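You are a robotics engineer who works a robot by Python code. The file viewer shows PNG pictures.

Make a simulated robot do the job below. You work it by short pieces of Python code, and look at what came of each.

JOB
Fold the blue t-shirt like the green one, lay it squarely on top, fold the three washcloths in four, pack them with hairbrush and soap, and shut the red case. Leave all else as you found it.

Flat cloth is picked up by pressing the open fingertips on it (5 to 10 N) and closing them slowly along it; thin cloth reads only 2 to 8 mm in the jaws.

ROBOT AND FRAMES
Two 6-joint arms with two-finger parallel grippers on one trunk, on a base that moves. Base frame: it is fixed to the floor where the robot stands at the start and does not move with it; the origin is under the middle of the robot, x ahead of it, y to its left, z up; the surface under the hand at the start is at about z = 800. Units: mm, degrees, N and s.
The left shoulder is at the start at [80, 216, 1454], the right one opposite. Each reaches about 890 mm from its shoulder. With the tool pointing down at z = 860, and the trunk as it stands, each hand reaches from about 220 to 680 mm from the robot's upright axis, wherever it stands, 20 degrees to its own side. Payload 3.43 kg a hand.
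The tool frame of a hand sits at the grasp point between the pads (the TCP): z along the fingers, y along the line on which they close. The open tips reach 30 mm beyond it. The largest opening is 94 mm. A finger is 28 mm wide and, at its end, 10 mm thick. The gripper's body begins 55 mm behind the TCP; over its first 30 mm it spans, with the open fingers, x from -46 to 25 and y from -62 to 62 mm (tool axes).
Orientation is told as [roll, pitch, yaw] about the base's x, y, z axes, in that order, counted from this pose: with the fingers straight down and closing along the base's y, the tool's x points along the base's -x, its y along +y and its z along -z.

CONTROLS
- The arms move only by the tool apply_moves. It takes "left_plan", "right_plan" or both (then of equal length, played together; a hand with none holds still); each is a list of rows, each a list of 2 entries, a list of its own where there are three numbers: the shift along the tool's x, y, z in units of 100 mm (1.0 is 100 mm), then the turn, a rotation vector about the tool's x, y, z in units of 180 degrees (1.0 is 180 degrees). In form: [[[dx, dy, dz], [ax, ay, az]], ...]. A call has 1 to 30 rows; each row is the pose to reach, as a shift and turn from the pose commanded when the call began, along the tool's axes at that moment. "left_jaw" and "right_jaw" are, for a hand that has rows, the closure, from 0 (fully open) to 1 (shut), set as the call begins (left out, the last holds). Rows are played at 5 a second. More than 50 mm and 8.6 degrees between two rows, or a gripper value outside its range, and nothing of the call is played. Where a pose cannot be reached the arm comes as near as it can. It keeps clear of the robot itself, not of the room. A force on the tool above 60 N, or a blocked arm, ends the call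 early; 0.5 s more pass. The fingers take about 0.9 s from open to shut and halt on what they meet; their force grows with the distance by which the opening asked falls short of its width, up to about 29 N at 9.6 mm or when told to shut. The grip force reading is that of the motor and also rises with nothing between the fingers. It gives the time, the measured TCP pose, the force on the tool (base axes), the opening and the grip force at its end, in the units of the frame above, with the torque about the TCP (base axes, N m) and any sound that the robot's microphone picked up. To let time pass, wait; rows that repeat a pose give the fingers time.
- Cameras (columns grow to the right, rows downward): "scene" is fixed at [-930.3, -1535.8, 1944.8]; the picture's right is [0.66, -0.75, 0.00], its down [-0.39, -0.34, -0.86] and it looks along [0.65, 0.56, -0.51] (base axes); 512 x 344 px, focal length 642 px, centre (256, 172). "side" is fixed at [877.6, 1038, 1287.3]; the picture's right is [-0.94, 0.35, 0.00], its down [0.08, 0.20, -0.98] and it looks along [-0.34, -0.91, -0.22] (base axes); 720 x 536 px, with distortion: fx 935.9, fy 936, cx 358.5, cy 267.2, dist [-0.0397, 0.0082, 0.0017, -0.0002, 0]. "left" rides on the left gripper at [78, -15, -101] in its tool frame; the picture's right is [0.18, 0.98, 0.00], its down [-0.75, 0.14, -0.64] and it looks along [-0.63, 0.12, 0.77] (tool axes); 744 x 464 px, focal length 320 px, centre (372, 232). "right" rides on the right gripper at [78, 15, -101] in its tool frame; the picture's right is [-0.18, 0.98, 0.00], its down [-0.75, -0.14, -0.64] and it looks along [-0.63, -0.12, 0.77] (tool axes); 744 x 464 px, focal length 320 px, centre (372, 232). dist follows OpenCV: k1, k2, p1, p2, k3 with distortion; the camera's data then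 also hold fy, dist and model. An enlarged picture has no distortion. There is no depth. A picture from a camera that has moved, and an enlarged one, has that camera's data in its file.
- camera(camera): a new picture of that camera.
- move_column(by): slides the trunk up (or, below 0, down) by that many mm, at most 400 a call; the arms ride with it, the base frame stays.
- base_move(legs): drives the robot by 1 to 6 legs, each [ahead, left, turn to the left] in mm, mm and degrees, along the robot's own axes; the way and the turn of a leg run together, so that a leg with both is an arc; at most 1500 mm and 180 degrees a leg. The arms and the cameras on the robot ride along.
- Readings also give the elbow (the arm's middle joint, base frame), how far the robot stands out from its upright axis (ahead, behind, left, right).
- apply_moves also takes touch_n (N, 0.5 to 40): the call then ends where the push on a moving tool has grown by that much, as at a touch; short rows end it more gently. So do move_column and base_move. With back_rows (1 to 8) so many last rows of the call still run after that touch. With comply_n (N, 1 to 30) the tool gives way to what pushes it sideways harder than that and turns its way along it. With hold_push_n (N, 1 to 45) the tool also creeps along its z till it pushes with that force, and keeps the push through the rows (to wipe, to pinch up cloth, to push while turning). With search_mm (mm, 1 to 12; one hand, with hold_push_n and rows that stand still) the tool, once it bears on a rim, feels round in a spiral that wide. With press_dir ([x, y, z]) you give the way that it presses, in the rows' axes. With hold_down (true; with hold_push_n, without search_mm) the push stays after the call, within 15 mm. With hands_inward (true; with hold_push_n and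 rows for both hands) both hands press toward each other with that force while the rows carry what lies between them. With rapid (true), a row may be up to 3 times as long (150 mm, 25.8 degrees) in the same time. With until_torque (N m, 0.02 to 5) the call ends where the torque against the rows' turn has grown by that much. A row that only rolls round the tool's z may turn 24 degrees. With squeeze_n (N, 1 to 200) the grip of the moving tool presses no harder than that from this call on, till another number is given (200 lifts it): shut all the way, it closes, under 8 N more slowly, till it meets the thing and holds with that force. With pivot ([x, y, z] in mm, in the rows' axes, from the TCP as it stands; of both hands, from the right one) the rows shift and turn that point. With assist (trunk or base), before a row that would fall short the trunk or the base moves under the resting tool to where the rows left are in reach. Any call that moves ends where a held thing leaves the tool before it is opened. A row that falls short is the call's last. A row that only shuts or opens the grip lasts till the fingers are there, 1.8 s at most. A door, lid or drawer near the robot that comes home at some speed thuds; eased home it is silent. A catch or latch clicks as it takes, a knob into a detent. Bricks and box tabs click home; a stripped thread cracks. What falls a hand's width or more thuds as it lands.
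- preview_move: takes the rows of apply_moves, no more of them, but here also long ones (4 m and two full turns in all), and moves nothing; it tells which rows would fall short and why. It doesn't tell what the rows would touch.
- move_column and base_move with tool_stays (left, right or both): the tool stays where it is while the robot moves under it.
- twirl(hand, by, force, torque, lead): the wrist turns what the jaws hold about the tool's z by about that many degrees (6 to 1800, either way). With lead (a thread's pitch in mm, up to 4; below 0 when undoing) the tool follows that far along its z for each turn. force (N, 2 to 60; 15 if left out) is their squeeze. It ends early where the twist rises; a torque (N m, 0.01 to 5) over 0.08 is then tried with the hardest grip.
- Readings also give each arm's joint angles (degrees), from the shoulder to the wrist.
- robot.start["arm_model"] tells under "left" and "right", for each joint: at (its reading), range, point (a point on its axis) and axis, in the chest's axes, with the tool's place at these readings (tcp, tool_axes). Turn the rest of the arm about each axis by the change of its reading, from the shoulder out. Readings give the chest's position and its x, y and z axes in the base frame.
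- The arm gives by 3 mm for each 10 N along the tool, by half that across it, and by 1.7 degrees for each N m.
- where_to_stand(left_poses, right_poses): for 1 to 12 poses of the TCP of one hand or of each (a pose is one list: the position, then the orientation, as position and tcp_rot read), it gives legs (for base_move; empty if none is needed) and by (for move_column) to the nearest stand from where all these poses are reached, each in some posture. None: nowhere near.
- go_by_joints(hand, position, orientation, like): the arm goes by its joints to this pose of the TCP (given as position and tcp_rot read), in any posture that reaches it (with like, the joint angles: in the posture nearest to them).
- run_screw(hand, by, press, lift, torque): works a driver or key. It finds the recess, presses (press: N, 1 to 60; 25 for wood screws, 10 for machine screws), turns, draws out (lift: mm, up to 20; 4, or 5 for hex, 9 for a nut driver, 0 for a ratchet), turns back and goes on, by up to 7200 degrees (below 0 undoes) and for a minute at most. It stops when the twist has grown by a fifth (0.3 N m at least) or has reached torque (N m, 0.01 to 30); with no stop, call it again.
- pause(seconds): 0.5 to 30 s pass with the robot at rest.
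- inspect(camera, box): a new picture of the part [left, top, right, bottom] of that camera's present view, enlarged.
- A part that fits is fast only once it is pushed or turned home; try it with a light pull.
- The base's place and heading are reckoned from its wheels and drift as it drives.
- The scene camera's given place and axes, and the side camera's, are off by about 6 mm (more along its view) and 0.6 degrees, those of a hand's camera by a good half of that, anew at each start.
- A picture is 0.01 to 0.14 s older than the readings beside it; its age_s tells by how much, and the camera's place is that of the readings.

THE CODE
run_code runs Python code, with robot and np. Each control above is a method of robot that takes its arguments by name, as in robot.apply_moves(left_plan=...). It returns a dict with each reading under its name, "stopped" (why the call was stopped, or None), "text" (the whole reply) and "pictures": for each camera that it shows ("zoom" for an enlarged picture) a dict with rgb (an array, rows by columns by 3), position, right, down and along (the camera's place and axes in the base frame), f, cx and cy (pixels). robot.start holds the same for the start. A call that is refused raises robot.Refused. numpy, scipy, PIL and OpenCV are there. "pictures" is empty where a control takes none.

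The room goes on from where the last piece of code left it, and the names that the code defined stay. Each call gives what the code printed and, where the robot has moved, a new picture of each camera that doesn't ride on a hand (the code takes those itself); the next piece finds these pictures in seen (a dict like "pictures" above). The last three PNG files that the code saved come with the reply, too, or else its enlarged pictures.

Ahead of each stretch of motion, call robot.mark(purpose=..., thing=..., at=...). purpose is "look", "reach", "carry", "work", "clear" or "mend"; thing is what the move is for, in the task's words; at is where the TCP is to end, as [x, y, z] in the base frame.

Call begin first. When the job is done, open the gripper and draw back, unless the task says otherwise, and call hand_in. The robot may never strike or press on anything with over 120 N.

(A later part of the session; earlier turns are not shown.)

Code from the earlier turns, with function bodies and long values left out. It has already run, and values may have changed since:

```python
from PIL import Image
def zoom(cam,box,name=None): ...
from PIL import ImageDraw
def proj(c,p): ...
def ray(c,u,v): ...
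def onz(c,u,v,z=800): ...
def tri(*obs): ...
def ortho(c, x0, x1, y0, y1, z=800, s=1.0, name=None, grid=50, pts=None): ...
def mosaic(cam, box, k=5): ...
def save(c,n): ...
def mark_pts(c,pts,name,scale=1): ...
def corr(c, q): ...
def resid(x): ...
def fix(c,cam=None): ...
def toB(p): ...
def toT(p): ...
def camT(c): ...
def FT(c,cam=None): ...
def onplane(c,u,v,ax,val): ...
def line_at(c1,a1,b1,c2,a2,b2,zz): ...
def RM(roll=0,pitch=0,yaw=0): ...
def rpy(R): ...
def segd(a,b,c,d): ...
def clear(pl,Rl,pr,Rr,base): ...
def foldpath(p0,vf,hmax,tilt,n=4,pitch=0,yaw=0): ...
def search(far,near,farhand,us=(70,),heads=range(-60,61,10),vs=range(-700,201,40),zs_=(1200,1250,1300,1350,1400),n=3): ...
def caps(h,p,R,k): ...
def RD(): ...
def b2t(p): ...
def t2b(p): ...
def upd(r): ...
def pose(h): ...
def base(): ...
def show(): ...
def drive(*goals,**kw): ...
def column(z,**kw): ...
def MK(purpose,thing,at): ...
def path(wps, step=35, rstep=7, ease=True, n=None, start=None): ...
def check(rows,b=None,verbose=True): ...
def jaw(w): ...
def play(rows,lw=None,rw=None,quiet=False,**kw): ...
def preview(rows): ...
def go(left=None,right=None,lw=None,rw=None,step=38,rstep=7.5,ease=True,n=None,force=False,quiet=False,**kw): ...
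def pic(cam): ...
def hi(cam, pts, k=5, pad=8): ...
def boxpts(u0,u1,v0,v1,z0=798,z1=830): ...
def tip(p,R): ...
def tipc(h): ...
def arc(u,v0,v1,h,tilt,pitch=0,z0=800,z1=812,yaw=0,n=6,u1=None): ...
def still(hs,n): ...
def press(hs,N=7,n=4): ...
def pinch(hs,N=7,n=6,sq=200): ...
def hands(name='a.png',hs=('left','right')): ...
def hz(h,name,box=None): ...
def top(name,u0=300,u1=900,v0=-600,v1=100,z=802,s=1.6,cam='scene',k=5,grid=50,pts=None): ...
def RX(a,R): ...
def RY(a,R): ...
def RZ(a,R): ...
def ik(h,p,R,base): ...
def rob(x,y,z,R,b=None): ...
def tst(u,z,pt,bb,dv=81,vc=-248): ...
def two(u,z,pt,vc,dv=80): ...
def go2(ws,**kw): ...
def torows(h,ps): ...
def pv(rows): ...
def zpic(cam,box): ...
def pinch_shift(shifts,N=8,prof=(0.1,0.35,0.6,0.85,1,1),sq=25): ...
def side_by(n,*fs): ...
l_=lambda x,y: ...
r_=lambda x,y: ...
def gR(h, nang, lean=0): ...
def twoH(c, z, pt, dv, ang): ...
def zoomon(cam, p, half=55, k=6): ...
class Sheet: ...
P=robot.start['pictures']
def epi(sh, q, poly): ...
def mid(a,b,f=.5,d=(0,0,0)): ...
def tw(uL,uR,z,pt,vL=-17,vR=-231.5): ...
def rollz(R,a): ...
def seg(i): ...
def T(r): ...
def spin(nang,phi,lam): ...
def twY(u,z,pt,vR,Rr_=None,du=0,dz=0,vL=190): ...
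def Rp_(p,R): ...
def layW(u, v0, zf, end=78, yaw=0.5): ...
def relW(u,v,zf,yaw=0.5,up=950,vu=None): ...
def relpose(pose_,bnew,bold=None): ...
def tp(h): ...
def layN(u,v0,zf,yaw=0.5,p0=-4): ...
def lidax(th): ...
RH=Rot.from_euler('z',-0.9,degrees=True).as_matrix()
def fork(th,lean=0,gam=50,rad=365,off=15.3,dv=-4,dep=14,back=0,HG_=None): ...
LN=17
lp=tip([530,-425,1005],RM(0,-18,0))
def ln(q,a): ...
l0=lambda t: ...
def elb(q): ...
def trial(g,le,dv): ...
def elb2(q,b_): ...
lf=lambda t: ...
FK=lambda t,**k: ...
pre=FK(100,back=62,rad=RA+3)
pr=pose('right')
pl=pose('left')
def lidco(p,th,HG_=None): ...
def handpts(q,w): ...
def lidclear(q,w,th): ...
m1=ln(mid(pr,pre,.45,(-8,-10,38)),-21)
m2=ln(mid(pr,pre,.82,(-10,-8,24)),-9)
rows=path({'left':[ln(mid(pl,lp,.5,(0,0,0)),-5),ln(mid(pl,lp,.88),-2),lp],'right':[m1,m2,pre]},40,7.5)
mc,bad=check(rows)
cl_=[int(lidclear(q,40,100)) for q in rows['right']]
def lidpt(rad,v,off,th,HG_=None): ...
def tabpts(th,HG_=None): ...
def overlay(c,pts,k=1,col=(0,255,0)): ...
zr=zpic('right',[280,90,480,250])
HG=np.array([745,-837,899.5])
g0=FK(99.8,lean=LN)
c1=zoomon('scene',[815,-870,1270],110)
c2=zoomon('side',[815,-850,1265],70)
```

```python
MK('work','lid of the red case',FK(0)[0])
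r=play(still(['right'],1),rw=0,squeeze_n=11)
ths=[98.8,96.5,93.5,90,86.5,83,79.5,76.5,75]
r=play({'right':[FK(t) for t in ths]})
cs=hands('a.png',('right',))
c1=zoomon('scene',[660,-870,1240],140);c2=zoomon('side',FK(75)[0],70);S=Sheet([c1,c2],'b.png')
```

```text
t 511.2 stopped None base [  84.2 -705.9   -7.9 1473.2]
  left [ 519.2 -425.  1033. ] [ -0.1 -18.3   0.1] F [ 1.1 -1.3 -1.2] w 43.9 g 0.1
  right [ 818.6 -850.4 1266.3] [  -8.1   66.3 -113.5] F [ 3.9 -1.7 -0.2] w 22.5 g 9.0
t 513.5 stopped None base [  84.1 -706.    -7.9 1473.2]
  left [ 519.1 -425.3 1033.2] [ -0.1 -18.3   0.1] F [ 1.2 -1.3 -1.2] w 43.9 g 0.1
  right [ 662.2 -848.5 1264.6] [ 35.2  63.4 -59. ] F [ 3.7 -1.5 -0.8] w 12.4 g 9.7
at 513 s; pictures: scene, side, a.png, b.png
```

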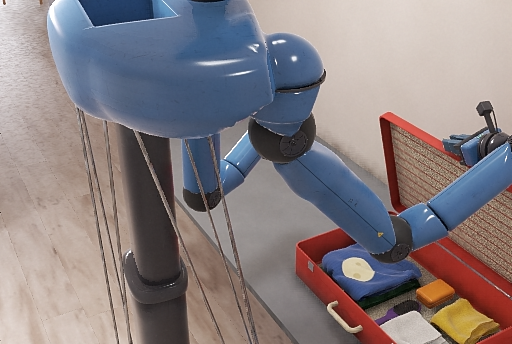

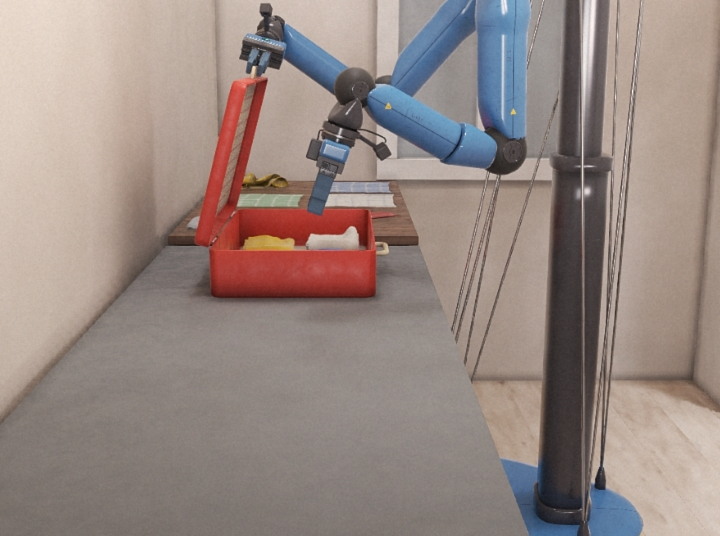

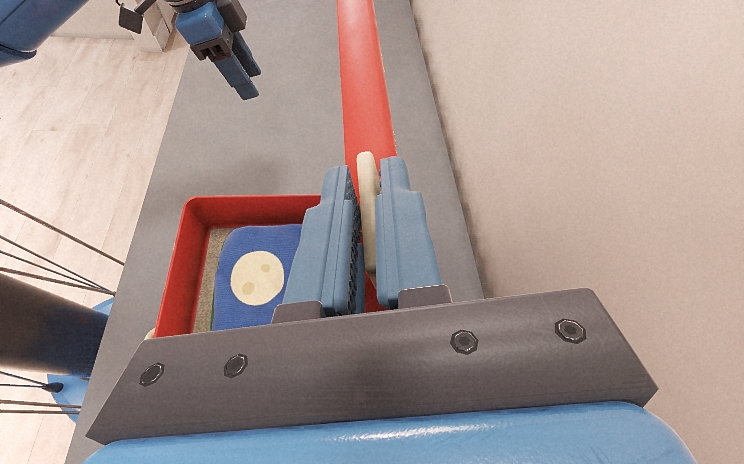

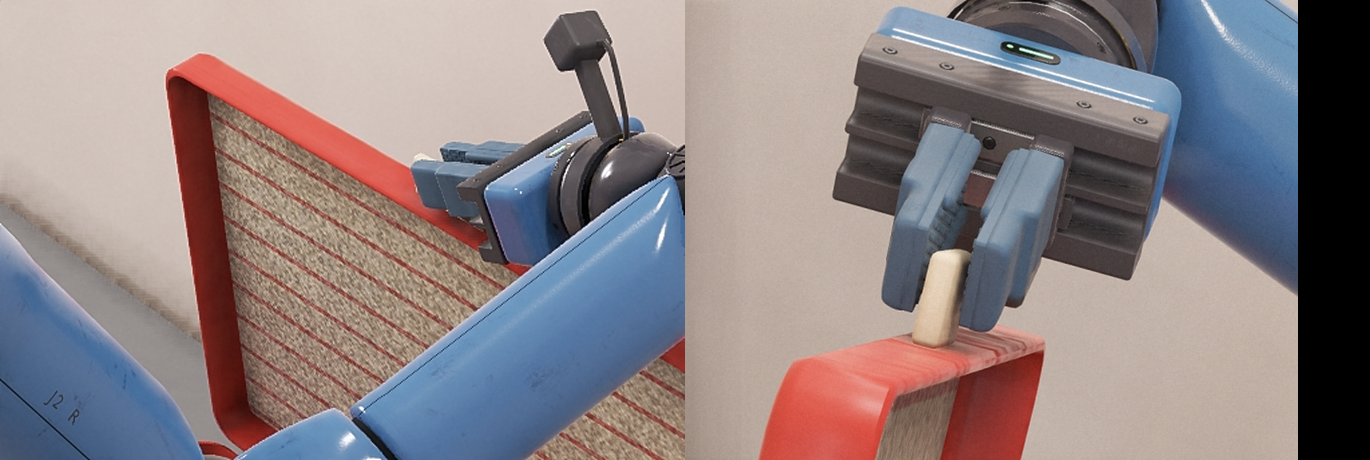

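```python
ths=[73,69.5,65,60,55,50,45,40,35,30,25.5,21,17,13.5,10.5,8.5,7.5]
rr_={'right':[FK(t) for t in ths]}
if pv(rr_):
    r=play(rr_)
    cs=hands('a.png',('right',))
    c1=zoomon('scene',[450,-800,900],220);c2=zoomon('side',[420,-780,920],90);S=Sheet([c1,c2],'b.png')
    print(r['text'][-400:])
```

```text
every row is in reach
t 517.4 stopped None base [  84.3 -706.    -7.9 1473.2]
  left [ 519.  -425.6 1033.3] [ -0.  -18.3   0.1] F [ 1.  -0.5 -0.6] w 43.9 g 0.0
  right [ 376.5 -842.2  966.1] [ 82.    7.3 -23.3] F [ 1.3 -3.7 -1.5] w 13.9 g 12.1
22.1, 0.0, 95.0, 79.8, -95.8, -10.8]
right_elbow: [-241.0, -847.0, 1124.0]
right joints allow a turn about the tool's z of: [180.0, -160.0]
trunk travel left (down, up): [-805.0, 35.0]
robot x, y, heading: [-148.6, -696.9, -27.7]
stands out: [420.0, 410.0, 390.0, 360.0]
chest position: [-146.9, -699.1, 1473.2]
chest axes: [[0.8842, -0.467, 0.0001], [0.467, 0.8842, 0.0007], [-0.0004, -0.0006, 1.0]]
at 517 s; pictures: scene, side, a.png, b.png
```

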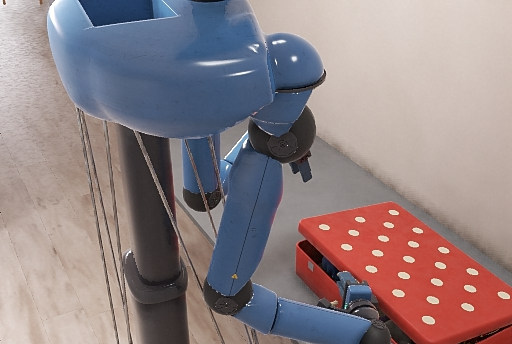

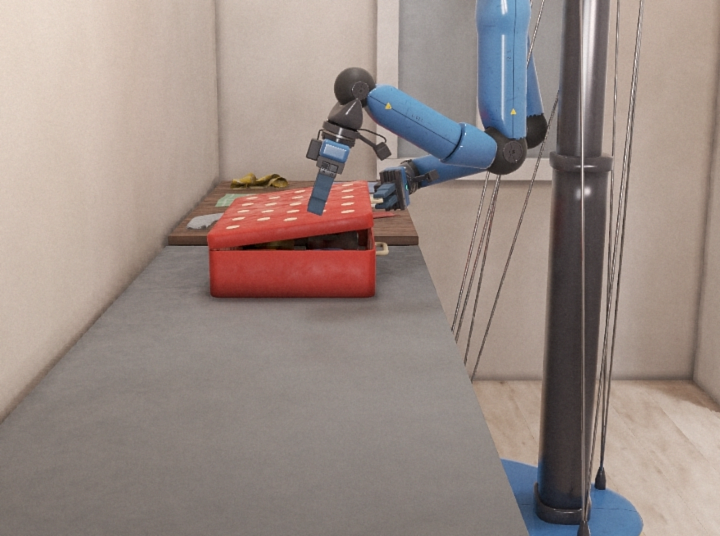

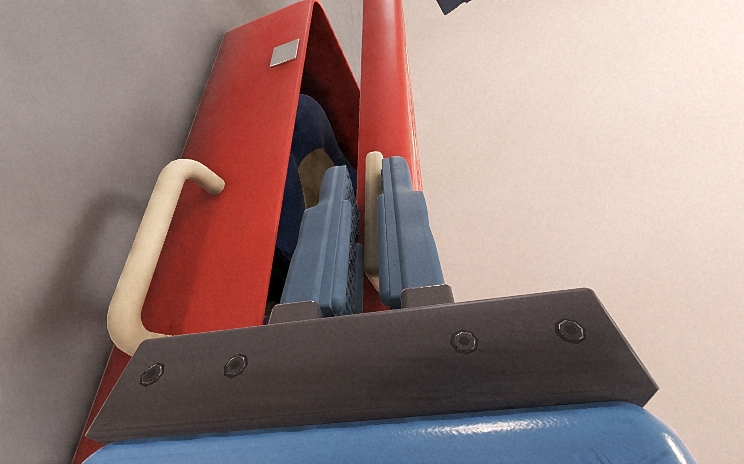

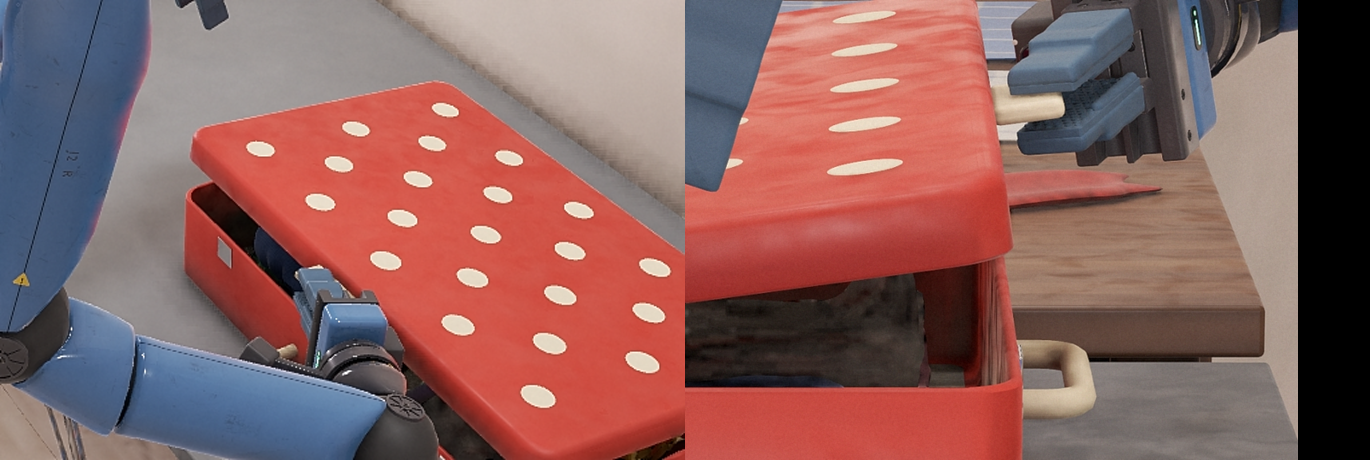

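```python
rr_={'right':[FK(t) for t in (6,4.5,3,1.8,0.9,0.2,-0.4,-0.9)]}
if pv(rr_):
    r=play(rr_,touch_n=10)
    print(r['text'])
    cs=hands('a.png',('right',))
    c1=zoomon('scene',[450,-760,880],200);c2=zoomon('side',[420,-700,900],70);S=Sheet([c1,c2],'b.png')
```

```text
every row is in reach
t 520.4 stopped stopped in row 8 (right hand): the force on the tool changed by as much as was asked; the commanded pose now lies on the row's line, as far along as the tool got base [  84.3 -706.1   -7.9 1473.1]
  left [ 519.2 -425.1 1032.9] [ -0.1 -18.3   0.1] F [ 0.2 -0.5 -1.3] w 43.9 g 0.0
  right [ 371.5 -843.1  915.1] [ 84.9  -0.2 -22.5] F [ 3.  -0.3  1.2] w 13.9 g 9.9
  ! heard: click
  ! stopped in row 8 (right hand): the force on the tool changed by as much as was asked; the commanded pose now lies on the row's line, as far along as the tool got
t: 520.4
left_position: [355.8, -579.9, 1032.9]
left_tcp_rot: [-0.1, -18.3, -19.7]
left_wrist_force: [0.0, -0.5, -1.3]
left_wrist_torque: [0.02, 0.16, 0.0]
left_grip_width: 43.9
left_grip_force: 0.0
left_joint angles: [25.2, -10.1, 0.0, 128.3, 5.5, -100.7, -15.2]
left_elbow: [-2.0, -544.0, 1110.0]
right_position: [75.2, -923.2, 915.1]
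right_tcp_rot: [84.9, -0.2, -42.3]
right_wrist_force: [2.7, -1.3, 1.2]
right_wrist_torque: [0.64, 0.01, 0.66]
right_grip_width: 13.9
right_grip_force: 9.9
right_joint angles: [24.5, -17.8, 0.0, 79.4, 80.7, -96.3, -29.5]
right_elbow: [-222.0, -867.0, 1117.0]
right joints allow a turn about the tool's z of: [200.0, -140.0]
trunk travel left (down, up): [-805.0, 35.0]
robot x, y, heading: [-148.6, -697.0, -27.7]
stands out: [420.0, 410.0, 390.0, 360.0]
chest position: [-146.2, -698.5, 1473.1]
chest axes: [[0.8842, -0.4671, -0.0001], [0.4671, 0.8842, 0.0], [0.0001, -0.0001, 1.0]]
heard: click
stopped in row 8 (right hand): the force on the tool changed by as much as was asked; the commanded pose now lies on the row's line, as far along as the tool got
at 520 s; pictures: scene, side, a.png, b.png
```

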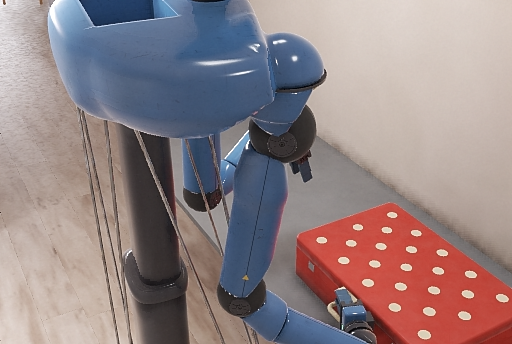

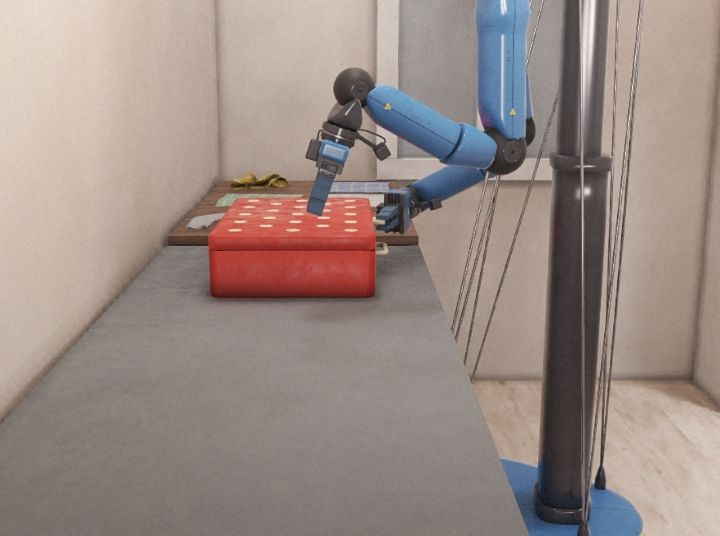

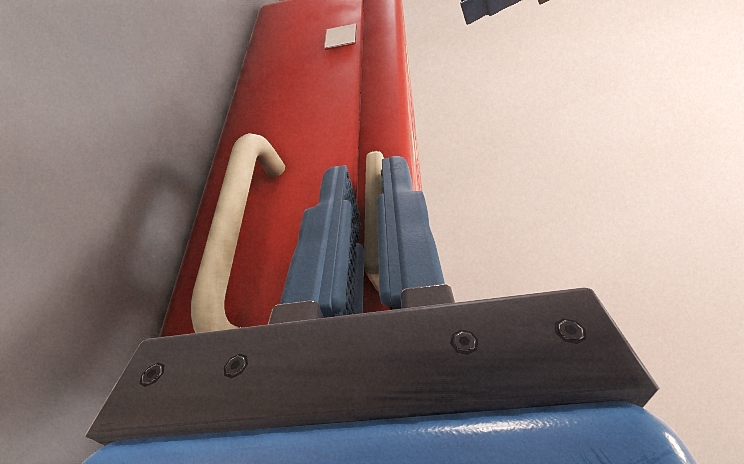

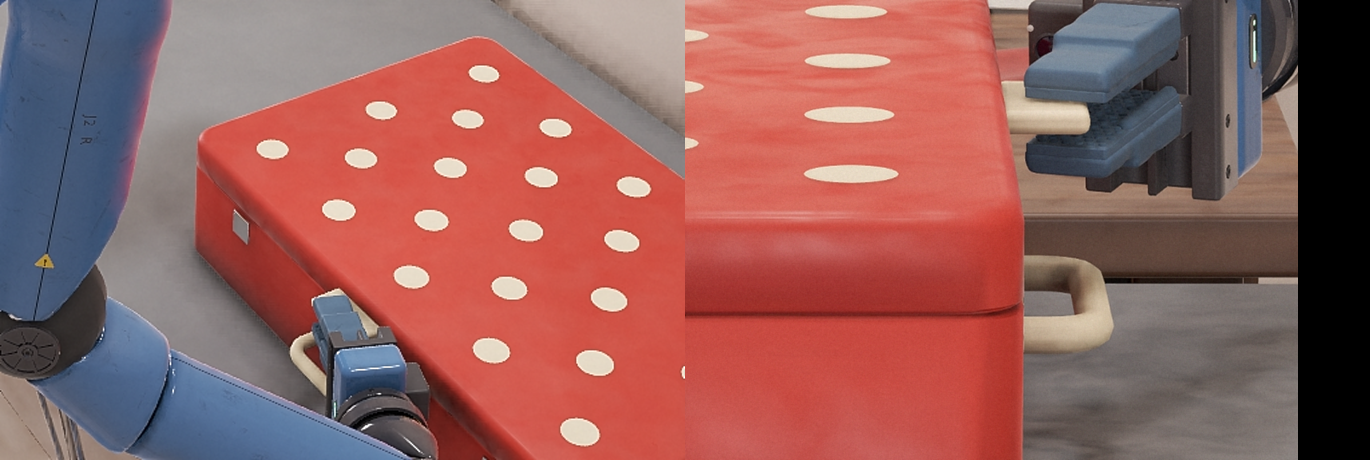

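```python
b_=base()
MK('clear','red case',pose('right')[0]+[-140,19,0])
r=play(still(['right'],1),rw=36,squeeze_n=200)
upd(robot.base_move(legs=[[-140,0,0]]));show()
cs=hands('a.png')
c1=zoomon('scene',[520,-800,880],280);c2=zoomon('side',[580,-600,880],170);S=Sheet([c1,c2],'b.png')
S2=Sheet([zoomon('side',[735,-585,895],45),zoomon('side',[425,-585,895],45)],'c.png')
```

```text
t 521.9 stopped None base [  84.3 -706.    -7.9 1473.2]
  left [ 519.2 -424.9 1032.9] [ -0.1 -18.3   0.1] F [ 0.  -0.4 -1.5] w 43.9 g 0.1
  right [ 371.7 -844.3  914.7] [ 83.5  -0.6 -22.5] F [2.1 0.6 1. ] w 36.1 g 0.0
t 523.8 stopped None base [ -48.9 -686.2   -7.9 1473.2]
  left [ 379.3 -405.7 1033.5] [ -0.1 -18.4   0.1] F [-0.1 -1.1 -2.3] w 43.9 g 0.2
  right [ 231.5 -825.   915.1] [ 83.5  -0.6 -22.6] F [ 2.8 -0.5 -1.1] w 36.1 g 0.0
at 524 s; pictures: scene, side, a.png, b.png, c.png
```

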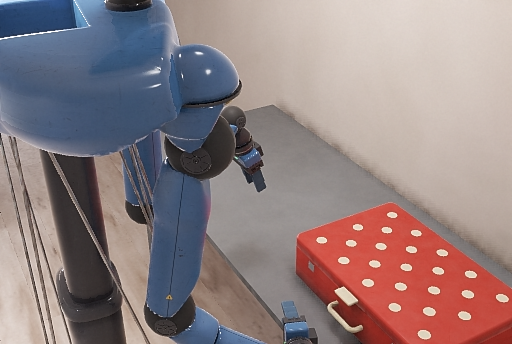

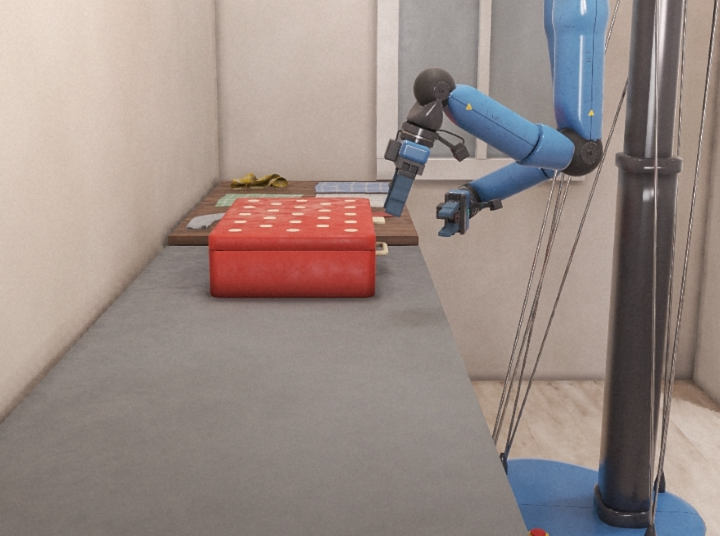

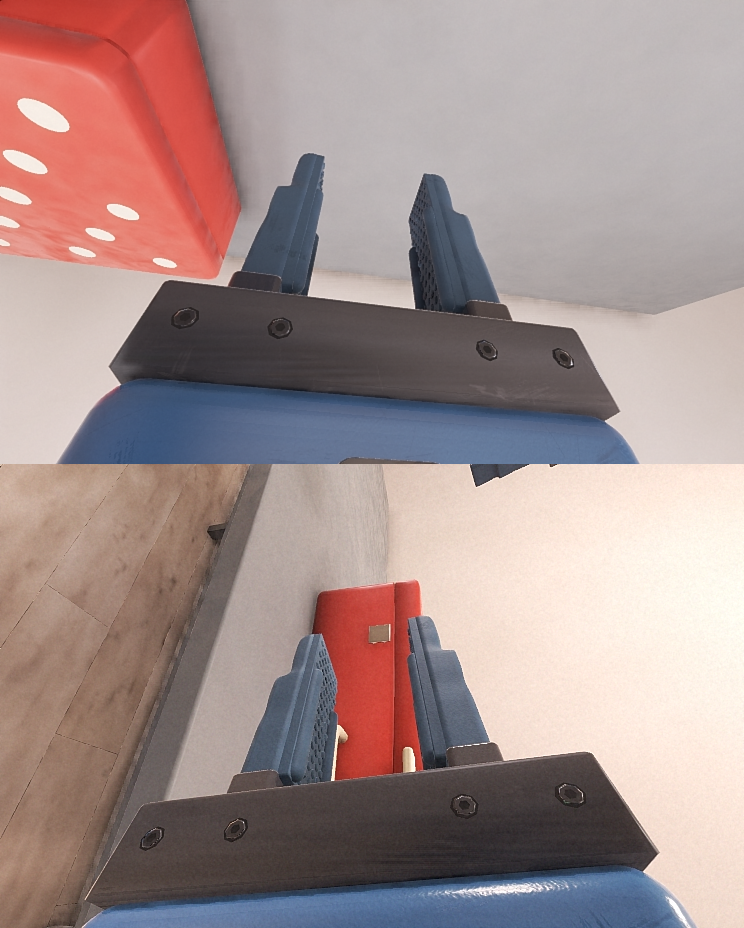

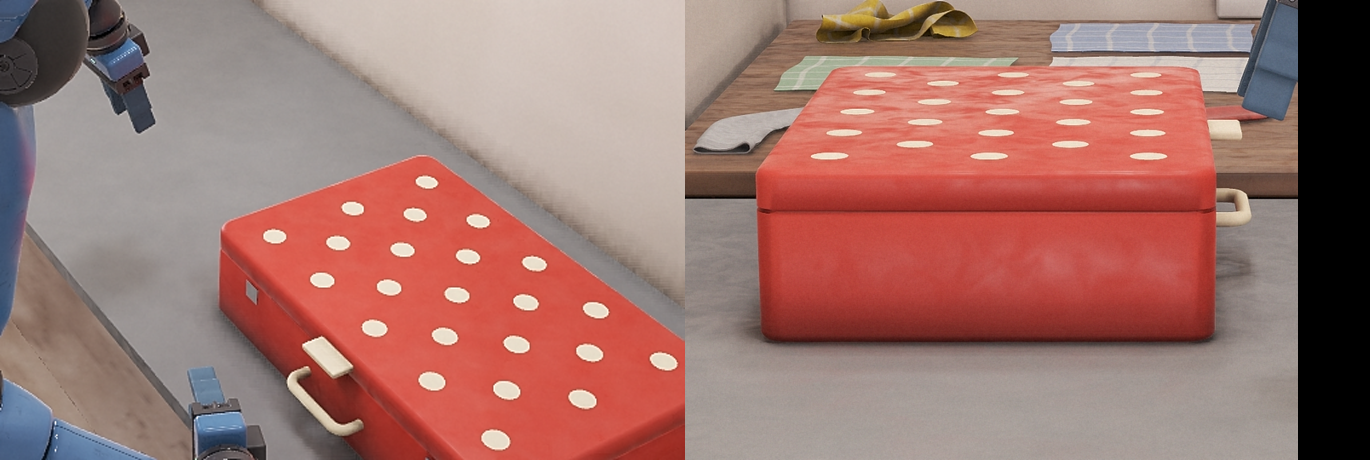

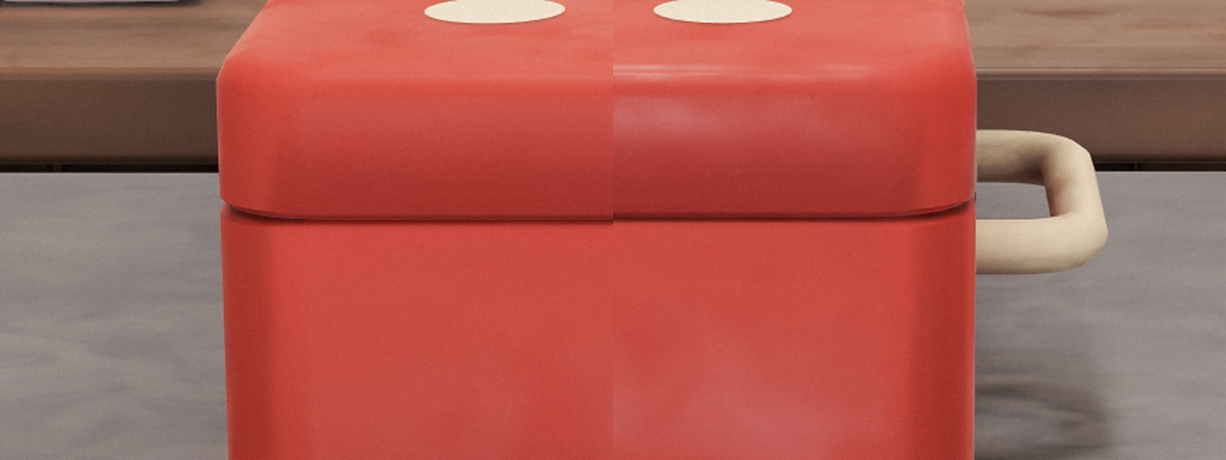

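```python
a_=np.hstack([P['side']['rgb'],robot.camera(camera='side')['pictures']['side']['rgb']])
Image.fromarray(a_).save('a.png')
b2=np.hstack([P['scene']['rgb'],robot.camera(camera='scene')['pictures']['scene']['rgb']])
Image.fromarray(b2).resize((1536,516)).save('b.png')
```

```text
at 524 s; pictures: a.png, b.png
```

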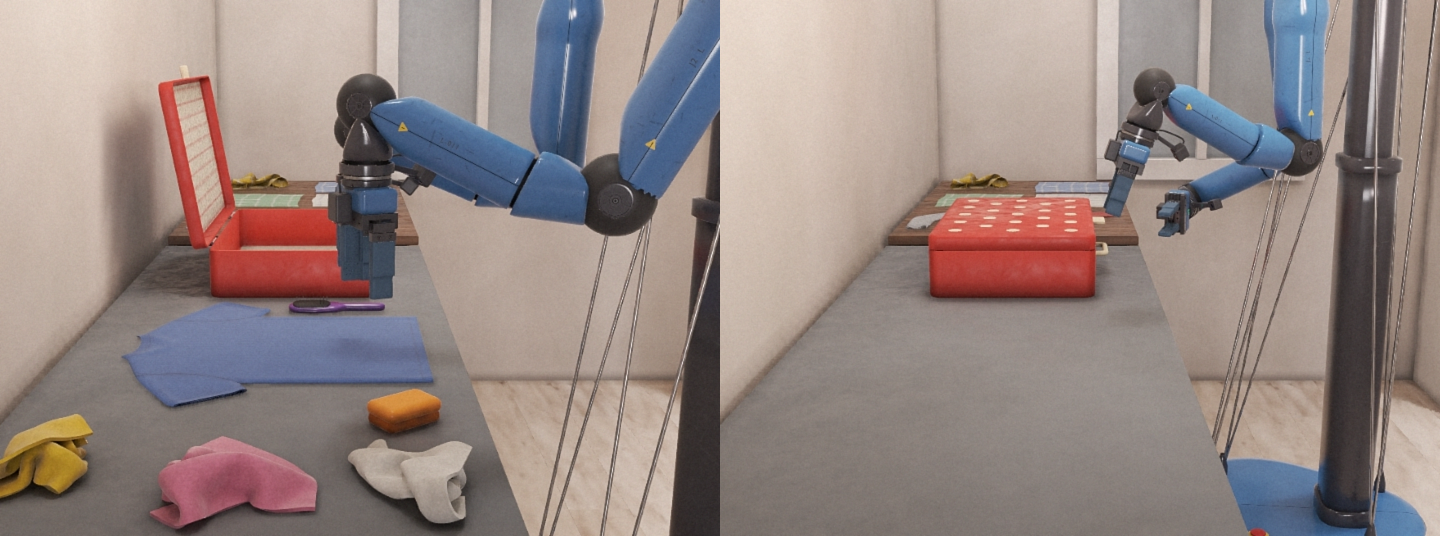

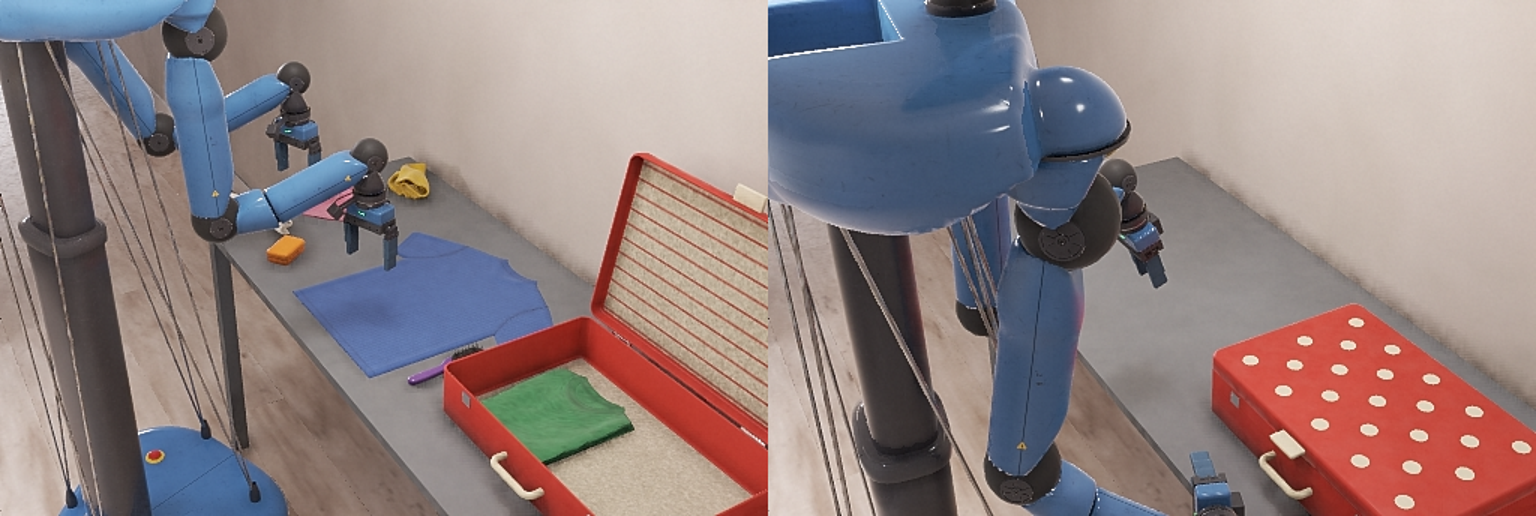

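Request:
hand_in()

```text
Handed in.
```

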